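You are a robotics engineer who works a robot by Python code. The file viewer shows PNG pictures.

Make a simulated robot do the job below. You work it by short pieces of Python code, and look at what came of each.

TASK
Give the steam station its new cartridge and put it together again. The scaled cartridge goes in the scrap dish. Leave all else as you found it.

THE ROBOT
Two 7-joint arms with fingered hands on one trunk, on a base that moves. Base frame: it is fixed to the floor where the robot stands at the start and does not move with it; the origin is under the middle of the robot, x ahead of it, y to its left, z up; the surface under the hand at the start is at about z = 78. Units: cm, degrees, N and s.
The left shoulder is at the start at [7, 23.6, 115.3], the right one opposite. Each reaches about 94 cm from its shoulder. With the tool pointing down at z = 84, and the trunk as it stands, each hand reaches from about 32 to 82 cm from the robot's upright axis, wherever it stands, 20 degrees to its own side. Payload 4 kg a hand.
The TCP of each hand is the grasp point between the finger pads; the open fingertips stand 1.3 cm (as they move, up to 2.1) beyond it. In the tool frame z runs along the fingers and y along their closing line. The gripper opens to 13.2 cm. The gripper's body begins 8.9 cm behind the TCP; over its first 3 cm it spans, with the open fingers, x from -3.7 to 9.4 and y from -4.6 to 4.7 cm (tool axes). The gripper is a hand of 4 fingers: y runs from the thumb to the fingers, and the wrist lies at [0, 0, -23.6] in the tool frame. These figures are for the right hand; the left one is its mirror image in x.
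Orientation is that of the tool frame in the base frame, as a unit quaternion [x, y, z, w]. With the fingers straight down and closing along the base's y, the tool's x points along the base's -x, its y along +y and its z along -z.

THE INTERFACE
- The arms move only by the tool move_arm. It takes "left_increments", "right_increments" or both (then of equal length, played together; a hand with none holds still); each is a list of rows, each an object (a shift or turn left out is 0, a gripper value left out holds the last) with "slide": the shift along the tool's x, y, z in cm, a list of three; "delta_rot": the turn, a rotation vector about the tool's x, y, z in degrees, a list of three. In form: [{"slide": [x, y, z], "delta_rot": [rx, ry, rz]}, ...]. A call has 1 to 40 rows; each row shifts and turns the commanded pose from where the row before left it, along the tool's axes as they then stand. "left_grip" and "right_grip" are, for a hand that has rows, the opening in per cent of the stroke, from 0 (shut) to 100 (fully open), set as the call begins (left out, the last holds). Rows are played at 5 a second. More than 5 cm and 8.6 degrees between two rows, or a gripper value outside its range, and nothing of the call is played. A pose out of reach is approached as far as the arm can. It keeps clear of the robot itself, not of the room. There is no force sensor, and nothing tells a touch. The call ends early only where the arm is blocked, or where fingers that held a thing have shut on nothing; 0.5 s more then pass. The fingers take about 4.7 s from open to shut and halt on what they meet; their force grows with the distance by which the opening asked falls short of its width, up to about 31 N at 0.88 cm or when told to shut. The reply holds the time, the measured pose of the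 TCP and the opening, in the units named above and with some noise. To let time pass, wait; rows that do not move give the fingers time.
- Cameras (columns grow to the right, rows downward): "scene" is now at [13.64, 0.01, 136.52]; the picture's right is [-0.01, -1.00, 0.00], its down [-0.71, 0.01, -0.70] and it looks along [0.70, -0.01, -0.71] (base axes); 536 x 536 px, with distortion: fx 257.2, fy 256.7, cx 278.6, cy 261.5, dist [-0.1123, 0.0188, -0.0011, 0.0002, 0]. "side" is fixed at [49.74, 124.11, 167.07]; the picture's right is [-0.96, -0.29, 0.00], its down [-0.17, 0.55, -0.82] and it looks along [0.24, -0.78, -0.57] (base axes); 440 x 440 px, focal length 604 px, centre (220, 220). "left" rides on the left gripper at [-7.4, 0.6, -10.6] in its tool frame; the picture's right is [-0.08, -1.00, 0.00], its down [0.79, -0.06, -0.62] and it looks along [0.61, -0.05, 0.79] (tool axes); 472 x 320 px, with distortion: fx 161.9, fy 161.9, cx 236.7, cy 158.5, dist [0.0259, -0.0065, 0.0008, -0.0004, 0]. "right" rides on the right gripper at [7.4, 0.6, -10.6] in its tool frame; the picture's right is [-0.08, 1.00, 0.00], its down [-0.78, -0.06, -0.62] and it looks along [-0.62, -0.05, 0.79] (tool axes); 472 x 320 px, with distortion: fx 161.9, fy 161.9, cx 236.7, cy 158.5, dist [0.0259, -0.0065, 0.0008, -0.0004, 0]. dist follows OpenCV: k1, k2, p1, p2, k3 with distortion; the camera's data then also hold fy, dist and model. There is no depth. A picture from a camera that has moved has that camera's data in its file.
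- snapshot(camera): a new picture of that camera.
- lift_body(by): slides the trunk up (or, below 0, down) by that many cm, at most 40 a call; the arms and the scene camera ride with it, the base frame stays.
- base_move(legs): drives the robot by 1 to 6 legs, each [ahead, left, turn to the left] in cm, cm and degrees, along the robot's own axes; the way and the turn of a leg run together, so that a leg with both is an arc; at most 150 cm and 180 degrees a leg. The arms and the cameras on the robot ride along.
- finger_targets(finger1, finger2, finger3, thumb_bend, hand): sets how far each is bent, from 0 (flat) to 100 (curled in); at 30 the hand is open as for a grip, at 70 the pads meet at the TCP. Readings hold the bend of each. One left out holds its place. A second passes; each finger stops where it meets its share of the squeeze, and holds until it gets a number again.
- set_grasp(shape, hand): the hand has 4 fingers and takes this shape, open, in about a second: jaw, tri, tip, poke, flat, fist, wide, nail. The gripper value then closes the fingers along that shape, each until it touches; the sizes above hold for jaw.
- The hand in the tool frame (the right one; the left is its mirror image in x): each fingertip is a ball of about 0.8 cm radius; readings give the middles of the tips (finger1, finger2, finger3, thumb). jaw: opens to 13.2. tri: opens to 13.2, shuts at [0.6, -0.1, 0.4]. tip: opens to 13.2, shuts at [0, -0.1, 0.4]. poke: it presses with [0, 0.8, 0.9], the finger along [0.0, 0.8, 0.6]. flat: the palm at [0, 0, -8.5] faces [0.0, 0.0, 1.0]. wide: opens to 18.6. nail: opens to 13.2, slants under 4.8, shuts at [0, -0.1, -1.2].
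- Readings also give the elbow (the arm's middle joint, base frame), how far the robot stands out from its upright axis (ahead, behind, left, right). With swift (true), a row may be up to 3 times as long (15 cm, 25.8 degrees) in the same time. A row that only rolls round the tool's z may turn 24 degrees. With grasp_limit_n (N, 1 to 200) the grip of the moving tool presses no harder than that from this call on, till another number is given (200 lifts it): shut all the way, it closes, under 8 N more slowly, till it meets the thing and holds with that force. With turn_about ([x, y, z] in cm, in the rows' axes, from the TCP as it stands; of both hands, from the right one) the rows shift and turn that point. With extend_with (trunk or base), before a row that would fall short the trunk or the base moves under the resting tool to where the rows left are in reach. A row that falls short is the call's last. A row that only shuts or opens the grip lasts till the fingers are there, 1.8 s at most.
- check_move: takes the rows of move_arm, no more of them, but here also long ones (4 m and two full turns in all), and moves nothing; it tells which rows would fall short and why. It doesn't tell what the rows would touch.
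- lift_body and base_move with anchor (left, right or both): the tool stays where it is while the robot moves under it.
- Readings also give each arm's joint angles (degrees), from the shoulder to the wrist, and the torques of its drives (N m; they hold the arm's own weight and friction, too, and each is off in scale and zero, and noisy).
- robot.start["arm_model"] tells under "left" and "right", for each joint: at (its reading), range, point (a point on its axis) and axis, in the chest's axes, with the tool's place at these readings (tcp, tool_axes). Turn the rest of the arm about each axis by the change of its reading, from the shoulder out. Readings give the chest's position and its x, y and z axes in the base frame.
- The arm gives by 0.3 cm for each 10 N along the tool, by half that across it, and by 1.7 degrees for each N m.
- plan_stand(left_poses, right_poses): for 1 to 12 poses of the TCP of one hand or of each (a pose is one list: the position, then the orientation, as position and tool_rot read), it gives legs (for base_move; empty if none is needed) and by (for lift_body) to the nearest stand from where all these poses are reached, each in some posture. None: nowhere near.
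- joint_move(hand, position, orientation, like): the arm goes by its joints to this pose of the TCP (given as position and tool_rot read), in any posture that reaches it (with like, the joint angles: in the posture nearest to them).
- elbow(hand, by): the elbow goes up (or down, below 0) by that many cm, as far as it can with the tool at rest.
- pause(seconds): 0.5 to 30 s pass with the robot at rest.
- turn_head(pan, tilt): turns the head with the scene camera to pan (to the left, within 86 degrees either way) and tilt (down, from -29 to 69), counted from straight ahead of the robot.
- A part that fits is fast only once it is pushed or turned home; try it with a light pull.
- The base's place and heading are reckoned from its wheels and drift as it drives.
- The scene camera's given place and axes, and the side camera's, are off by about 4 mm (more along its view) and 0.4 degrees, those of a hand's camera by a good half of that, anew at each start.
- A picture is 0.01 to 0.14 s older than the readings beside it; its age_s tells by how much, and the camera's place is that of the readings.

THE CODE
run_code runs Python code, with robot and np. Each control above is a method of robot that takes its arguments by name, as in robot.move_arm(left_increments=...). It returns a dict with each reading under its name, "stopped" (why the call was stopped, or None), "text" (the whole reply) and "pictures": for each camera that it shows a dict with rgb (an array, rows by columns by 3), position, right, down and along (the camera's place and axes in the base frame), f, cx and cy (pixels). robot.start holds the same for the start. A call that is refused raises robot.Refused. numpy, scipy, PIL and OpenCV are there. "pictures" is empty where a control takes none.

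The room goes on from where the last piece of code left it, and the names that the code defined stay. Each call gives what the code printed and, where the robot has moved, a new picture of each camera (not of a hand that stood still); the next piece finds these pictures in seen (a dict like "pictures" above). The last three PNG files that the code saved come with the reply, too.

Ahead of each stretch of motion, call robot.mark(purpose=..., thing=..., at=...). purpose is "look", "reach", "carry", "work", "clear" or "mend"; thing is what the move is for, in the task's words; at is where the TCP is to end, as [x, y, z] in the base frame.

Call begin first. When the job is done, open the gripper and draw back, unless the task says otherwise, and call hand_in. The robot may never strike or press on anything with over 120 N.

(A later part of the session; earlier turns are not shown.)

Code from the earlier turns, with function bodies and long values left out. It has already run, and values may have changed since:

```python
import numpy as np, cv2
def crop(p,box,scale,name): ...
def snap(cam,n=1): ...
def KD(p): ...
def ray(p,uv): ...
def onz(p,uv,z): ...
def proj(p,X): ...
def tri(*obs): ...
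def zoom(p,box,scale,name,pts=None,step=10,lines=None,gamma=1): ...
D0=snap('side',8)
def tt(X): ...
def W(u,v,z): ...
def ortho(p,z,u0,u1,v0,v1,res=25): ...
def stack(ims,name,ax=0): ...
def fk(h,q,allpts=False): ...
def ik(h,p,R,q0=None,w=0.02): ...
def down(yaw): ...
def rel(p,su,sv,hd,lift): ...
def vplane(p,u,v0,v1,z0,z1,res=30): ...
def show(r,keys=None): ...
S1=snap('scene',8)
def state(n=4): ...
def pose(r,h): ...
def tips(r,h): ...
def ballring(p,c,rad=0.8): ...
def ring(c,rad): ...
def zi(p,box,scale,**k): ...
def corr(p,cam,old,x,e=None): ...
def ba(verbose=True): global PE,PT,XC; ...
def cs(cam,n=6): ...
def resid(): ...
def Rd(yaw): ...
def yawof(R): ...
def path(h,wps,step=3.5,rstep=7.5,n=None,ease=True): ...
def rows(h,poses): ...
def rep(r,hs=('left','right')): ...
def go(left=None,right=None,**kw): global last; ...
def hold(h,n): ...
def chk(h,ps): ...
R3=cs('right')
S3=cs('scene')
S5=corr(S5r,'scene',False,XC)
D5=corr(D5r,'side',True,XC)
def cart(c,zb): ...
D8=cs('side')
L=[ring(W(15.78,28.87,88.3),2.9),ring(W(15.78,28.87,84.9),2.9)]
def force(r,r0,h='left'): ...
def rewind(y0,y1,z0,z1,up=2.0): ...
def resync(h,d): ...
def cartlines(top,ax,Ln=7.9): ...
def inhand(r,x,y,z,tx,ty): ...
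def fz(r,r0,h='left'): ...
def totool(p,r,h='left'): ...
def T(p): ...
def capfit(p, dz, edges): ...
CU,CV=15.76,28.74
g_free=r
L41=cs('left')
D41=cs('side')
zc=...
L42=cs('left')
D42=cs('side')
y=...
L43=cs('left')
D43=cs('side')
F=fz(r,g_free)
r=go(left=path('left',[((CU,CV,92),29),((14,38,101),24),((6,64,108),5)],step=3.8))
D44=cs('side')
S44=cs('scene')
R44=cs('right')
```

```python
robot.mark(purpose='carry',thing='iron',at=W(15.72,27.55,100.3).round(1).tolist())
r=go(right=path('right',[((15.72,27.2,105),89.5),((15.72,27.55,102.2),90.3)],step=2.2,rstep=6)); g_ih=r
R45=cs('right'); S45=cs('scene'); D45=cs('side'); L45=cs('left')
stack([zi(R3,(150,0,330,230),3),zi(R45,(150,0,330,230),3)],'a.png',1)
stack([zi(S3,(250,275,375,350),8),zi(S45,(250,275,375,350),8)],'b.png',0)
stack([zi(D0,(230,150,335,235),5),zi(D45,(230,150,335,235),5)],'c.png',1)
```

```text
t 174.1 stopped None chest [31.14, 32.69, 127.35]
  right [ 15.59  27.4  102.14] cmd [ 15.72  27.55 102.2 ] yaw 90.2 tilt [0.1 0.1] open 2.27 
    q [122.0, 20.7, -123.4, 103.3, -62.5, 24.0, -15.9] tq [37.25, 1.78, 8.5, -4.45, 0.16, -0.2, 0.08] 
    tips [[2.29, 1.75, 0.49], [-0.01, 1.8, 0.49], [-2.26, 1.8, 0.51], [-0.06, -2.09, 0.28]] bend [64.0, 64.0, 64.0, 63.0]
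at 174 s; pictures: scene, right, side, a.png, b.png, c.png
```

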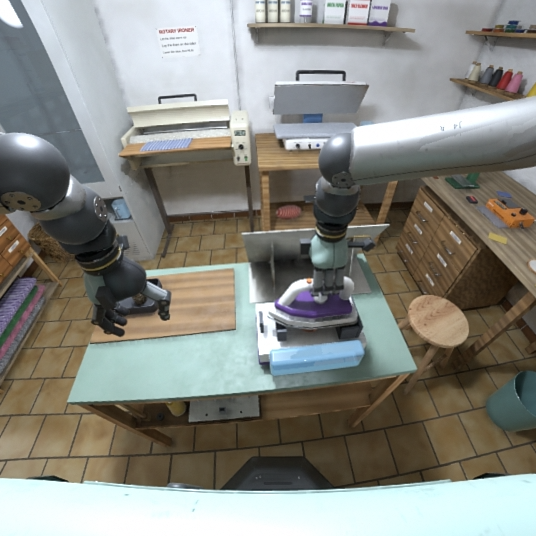

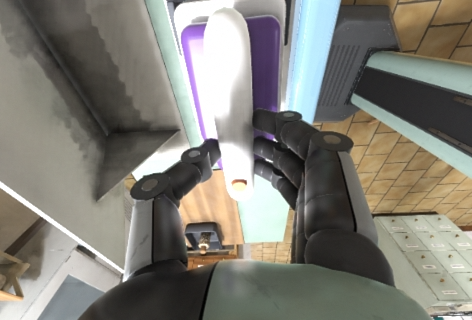

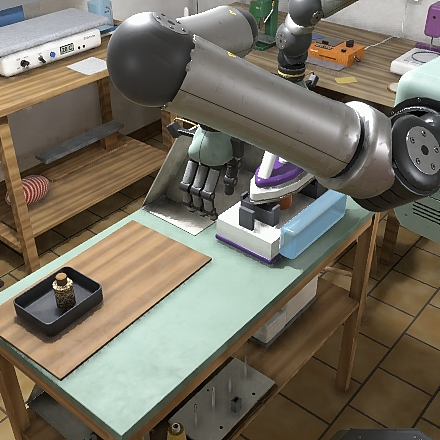

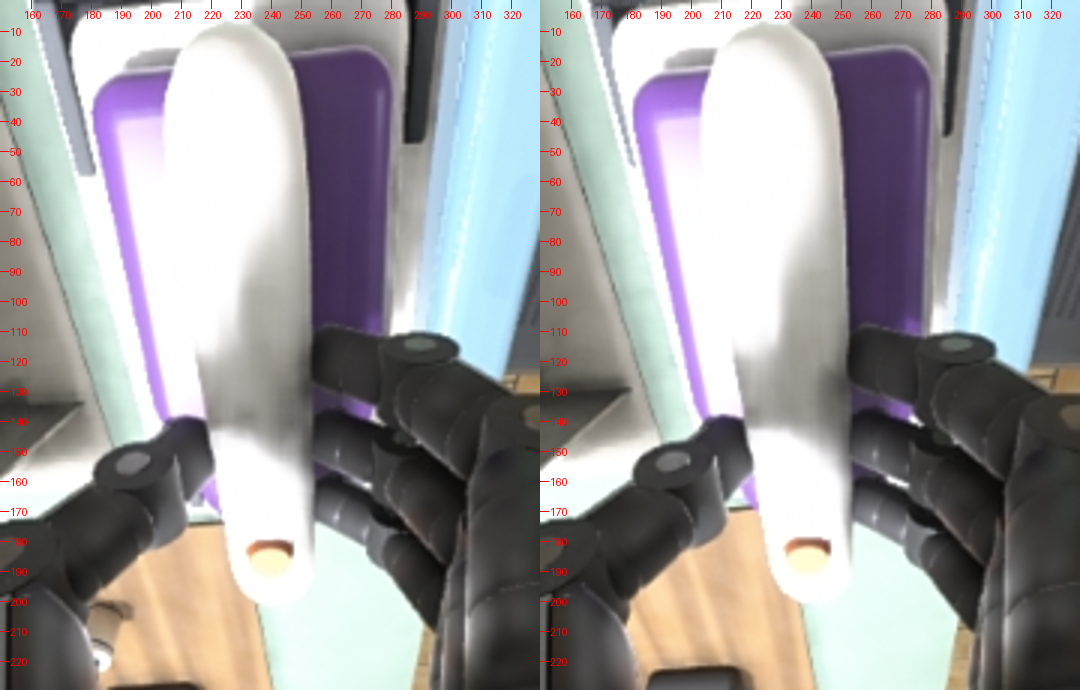

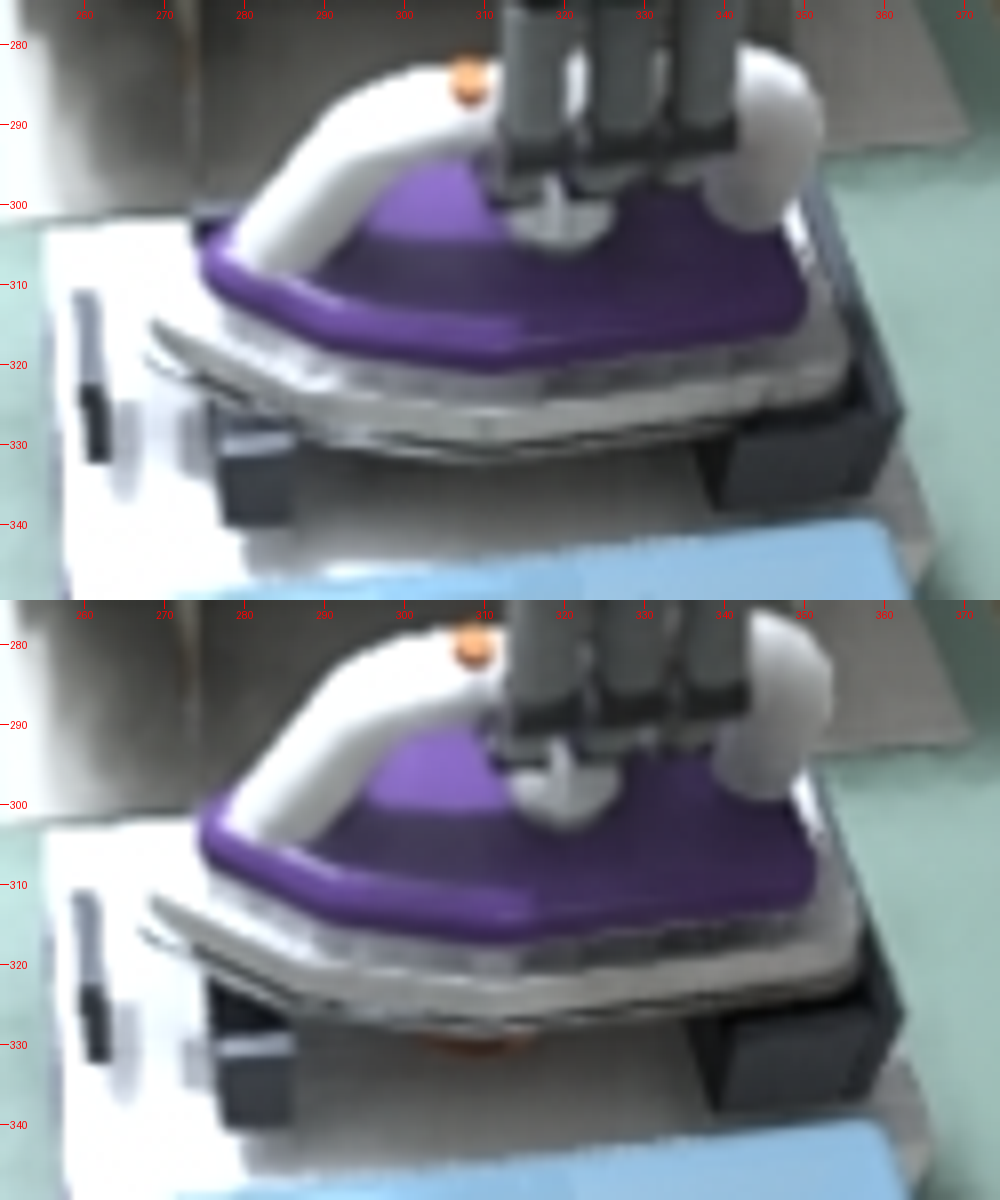

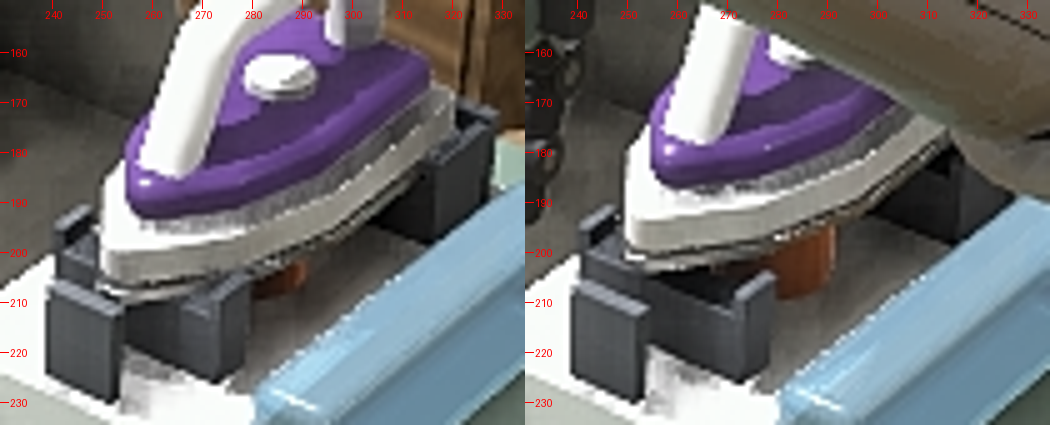

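```python
z=100.3
r=go(right=path('right',[((15.72,27.55,z),90.3)],step=0.6))
while fz(r,g_ih,'right')[2]>-8 and z>99.85:
    z-=0.2; r=go(right=[(W(15.72,27.55,z),Rd(90.3))])
R46=cs('right'); S46=cs('scene'); D46=cs('side')
stack([zi(R3,(150,0,330,230),3),zi(R46,(150,0,330,230),3)],'a.png',1)
stack([zi(S3,(250,275,375,350),8),zi(S46,(250,275,375,350),8)],'b.png',0)
stack([zi(D0,(230,150,335,235),5),zi(D46,(230,150,335,235),5)],'c.png',1)
```

```text
t 175.4 stopped None chest [31.11, 32.69, 127.36]
  right [ 15.56  27.39 100.36] cmd [ 15.72  27.55 100.3 ] yaw 90.2 tilt [0.1 0.2] open 2.28 
    q [120.0, 20.5, -124.0, 103.1, -61.6, 22.0, -15.8] tq [34.51, 0.73, 8.14, -3.89, 0.23, 0.06, 0.09] 
    tips [[2.29, 1.75, 0.49], [-0.01, 1.8, 0.49], [-2.26, 1.8, 0.51], [-0.06, -2.09, 0.28]] bend [64.0, 64.0, 64.0, 63.0]
   F [-0.9  0.7 -3.4] dtq [-2.74 -1.05 -0.36  0.56  0.07  0.26  0.01]
t 175.9 stopped None chest [30.95, 32.73, 127.26]
  right [ 15.56  27.41 100.34] cmd [ 15.72  27.55 100.1 ] yaw 90.2 tilt [0.1 0.2] open 2.28 
    q [119.9, 20.5, -124.0, 102.9, -61.6, 21.9, -15.8] tq [31.36, 0.18, 7.29, -3.83, 0.85, -0.02, 0.02] 
    tips [[2.29, 1.75, 0.49], [-0.01, 1.8, 0.49], [-2.26, 1.8, 0.51], [-0.06, -2.09, 0.28]] bend [64.0, 64.0, 64.0, 63.0]
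   F [ 0.4  2.6 -9.9] dtq [-5.89 -1.6  -1.21  0.62  0.69  0.18 -0.06]
at 176 s; pictures: scene, right, side, a.png, b.png, c.png
```

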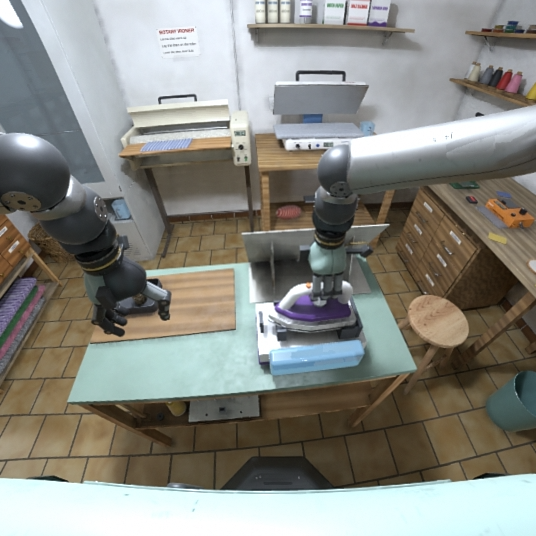

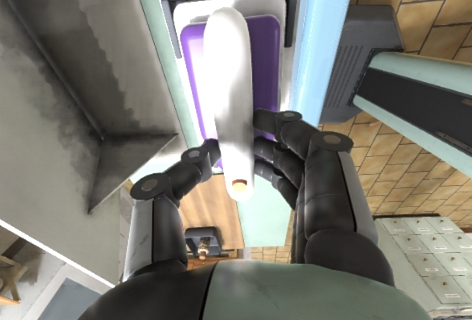

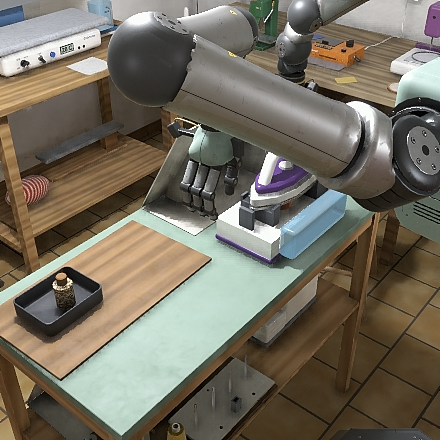

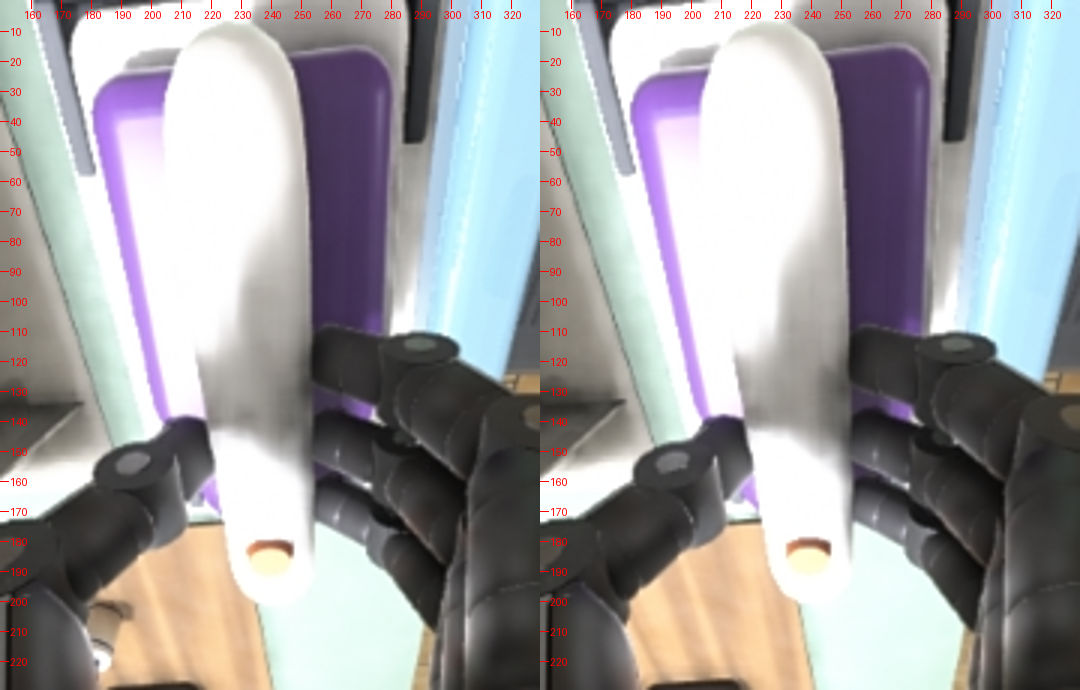

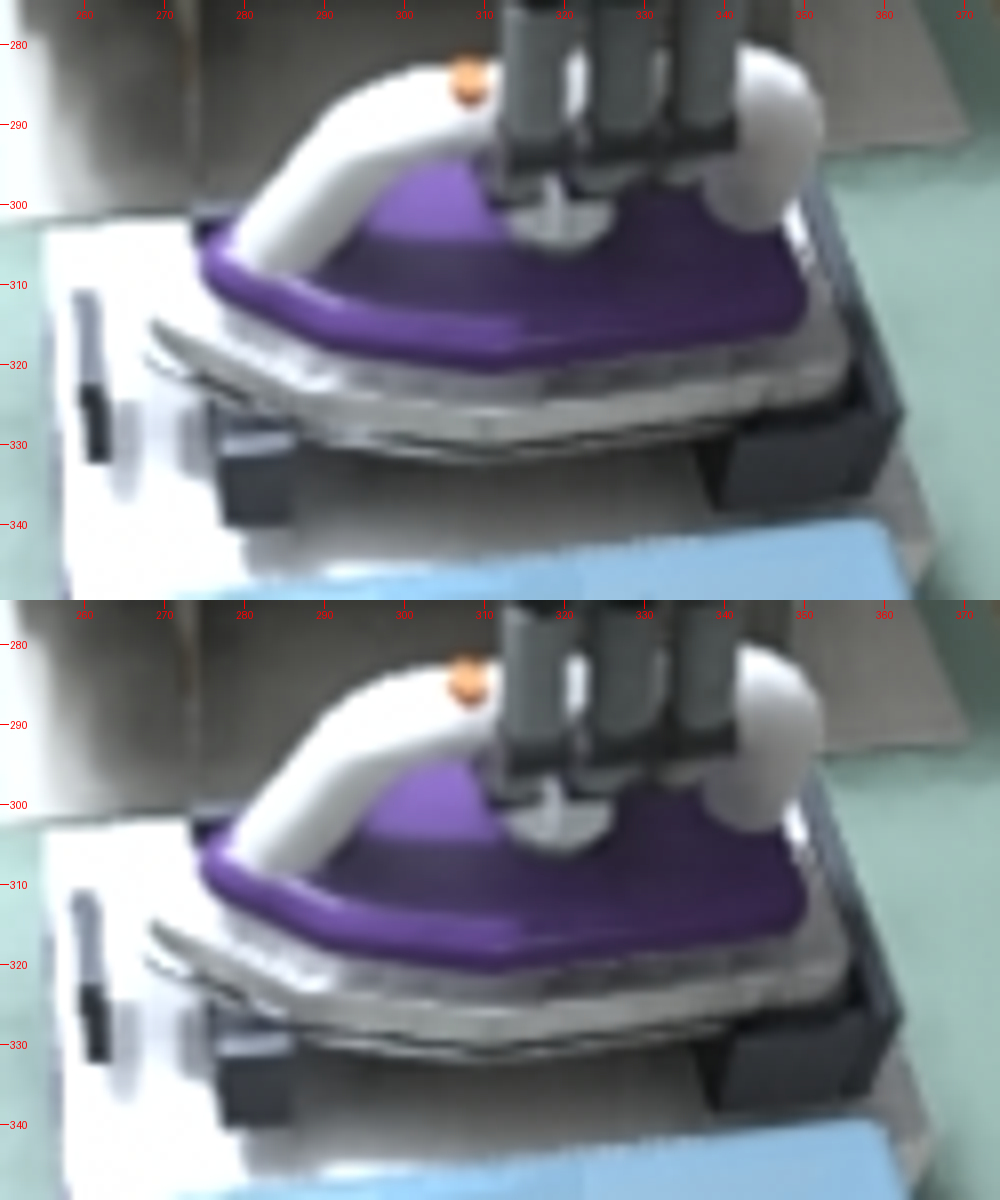

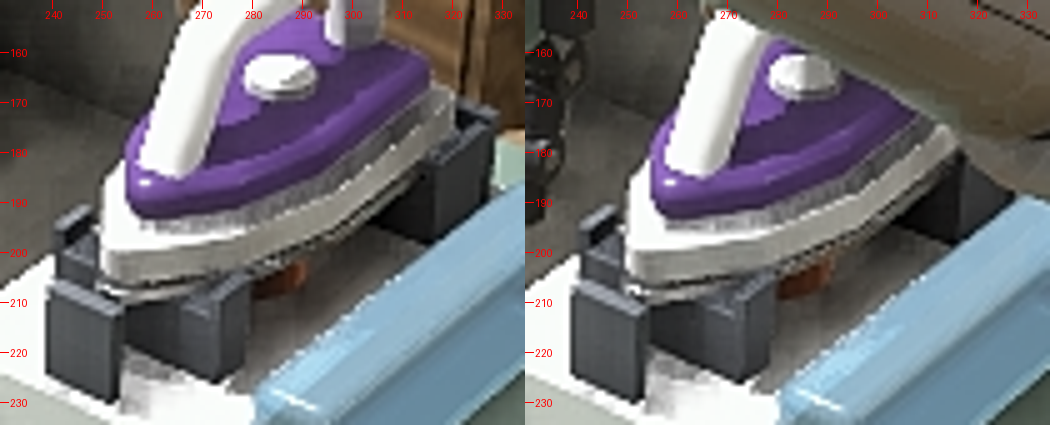

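```python
robot.mark(purpose='clear',thing='iron',at=W(7,16,114).round(1).tolist())
r=go(right=hold('right',4),right_grip=42)
assert r['right_opening']>3.8
r=go(right=path('right',[((15.72,27.55,105.5),90.3),((7,16,114),70)],step=3),right_grip=100)
S47=cs('scene'); D47=cs('side')
stack([zi(S1,(90,220,430,410),3),zi(S47,(90,220,430,410),3)],'a.png',0)
stack([zi(D0,(0,140,400,360),2.6,step=20),zi(D47,(0,140,400,360),2.6,step=20)],'b.png',0)
```

```text
t 178.0 stopped None chest [30.96, 32.76, 127.25]
  right [ 15.71  27.5  100.06] cmd [ 15.72  27.55 100.1 ] yaw 90.2 tilt [0.1 0.2] open 5.45 
    q [119.6, 20.4, -124.1, 102.8, -61.4, 21.7, -15.9] tq [30.61, 1.14, 6.05, -2.75, -0.1, -0.1, 0.07] 
    tips [[2.28, 3.47, 0.48], [0.02, 3.51, 0.5], [-2.28, 3.51, 0.48], [-0.02, -3.7, 0.48]] bend [53.0, 53.0, 53.0, 53.0]
t 181.0 stopped None chest [30.87, 32.86, 127.37]
  right [  6.97  15.87 114.08] cmd [  7.  16. 114.] yaw 70.0 tilt [0.2 0. ] open 13.1 
    q [144.5, 41.4, -126.6, 119.9, -73.6, 34.6, -4.8] tq [21.55, -3.56, 5.69, -4.14, 0.11, -0.18, 0.12] 
    tips [[2.23, 7.39, 0.51], [0.04, 7.35, 0.57], [-2.32, 7.46, 0.48], [-0.05, -7.61, 0.41]] bend [30.0, 30.0, 30.0, 30.0]
at 181 s; pictures: scene, right, side, a.png, b.png
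```

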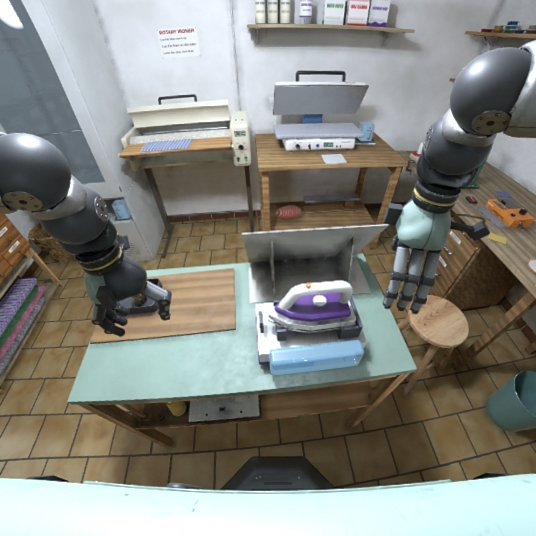

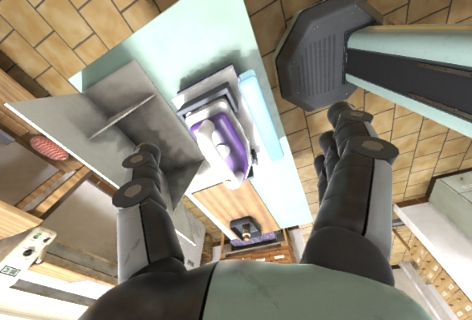

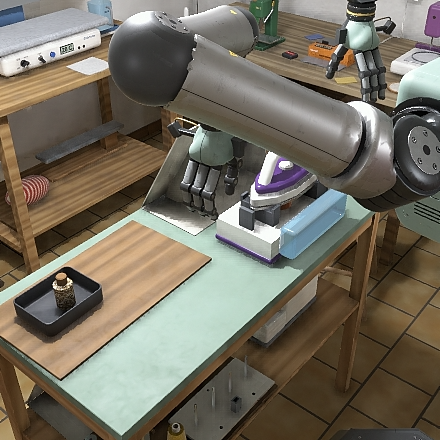

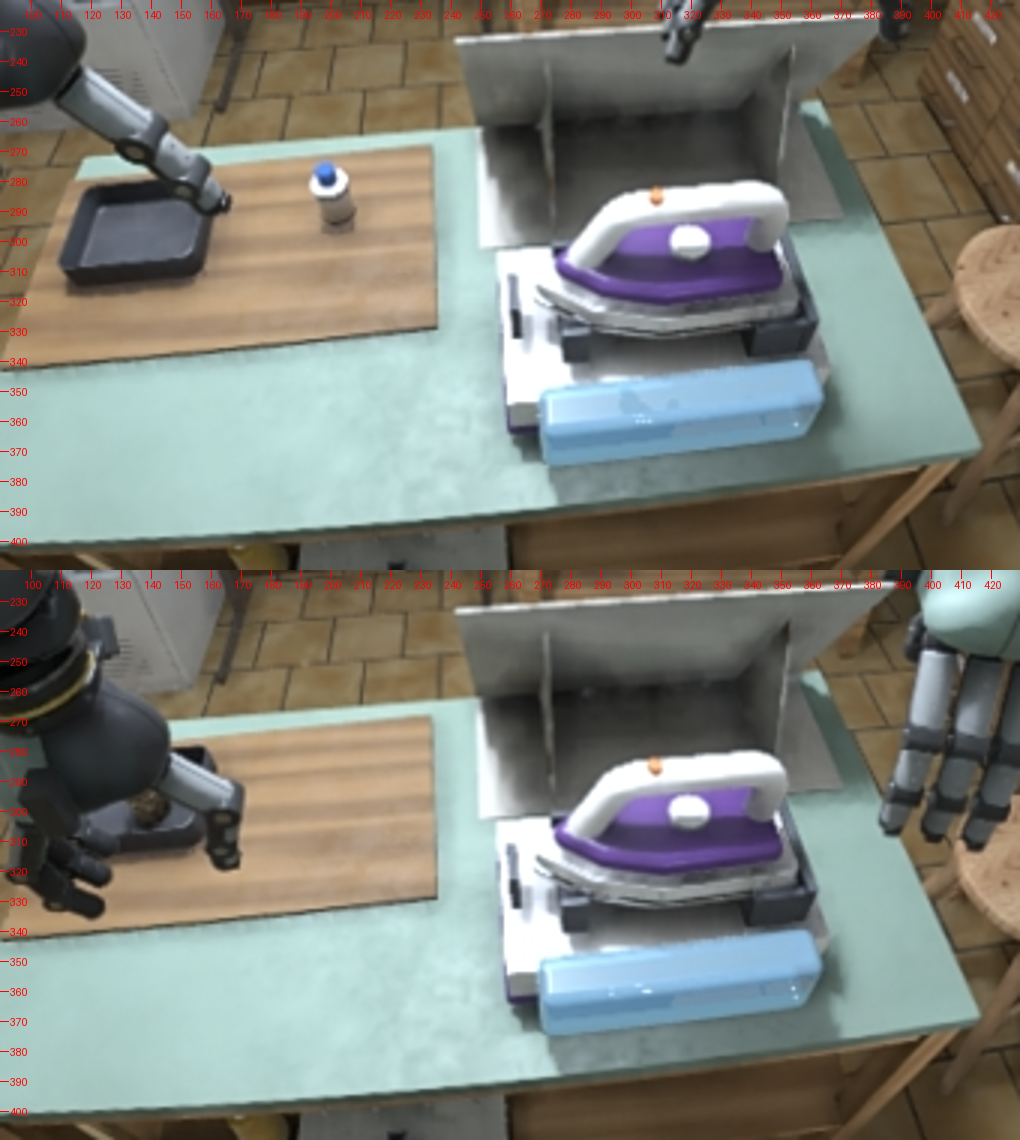

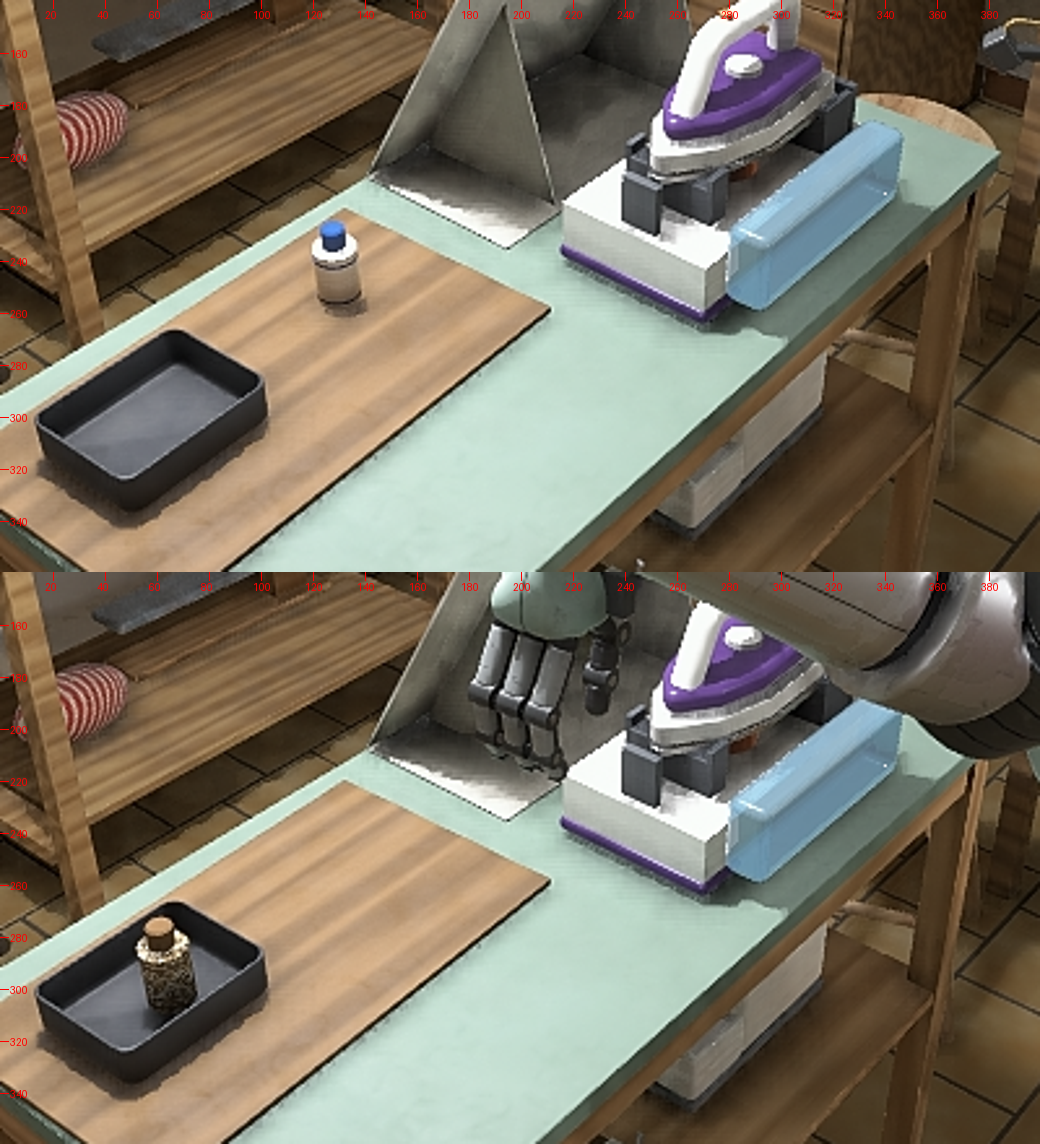

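Request:
hand_in()

```text
Handed in.
```

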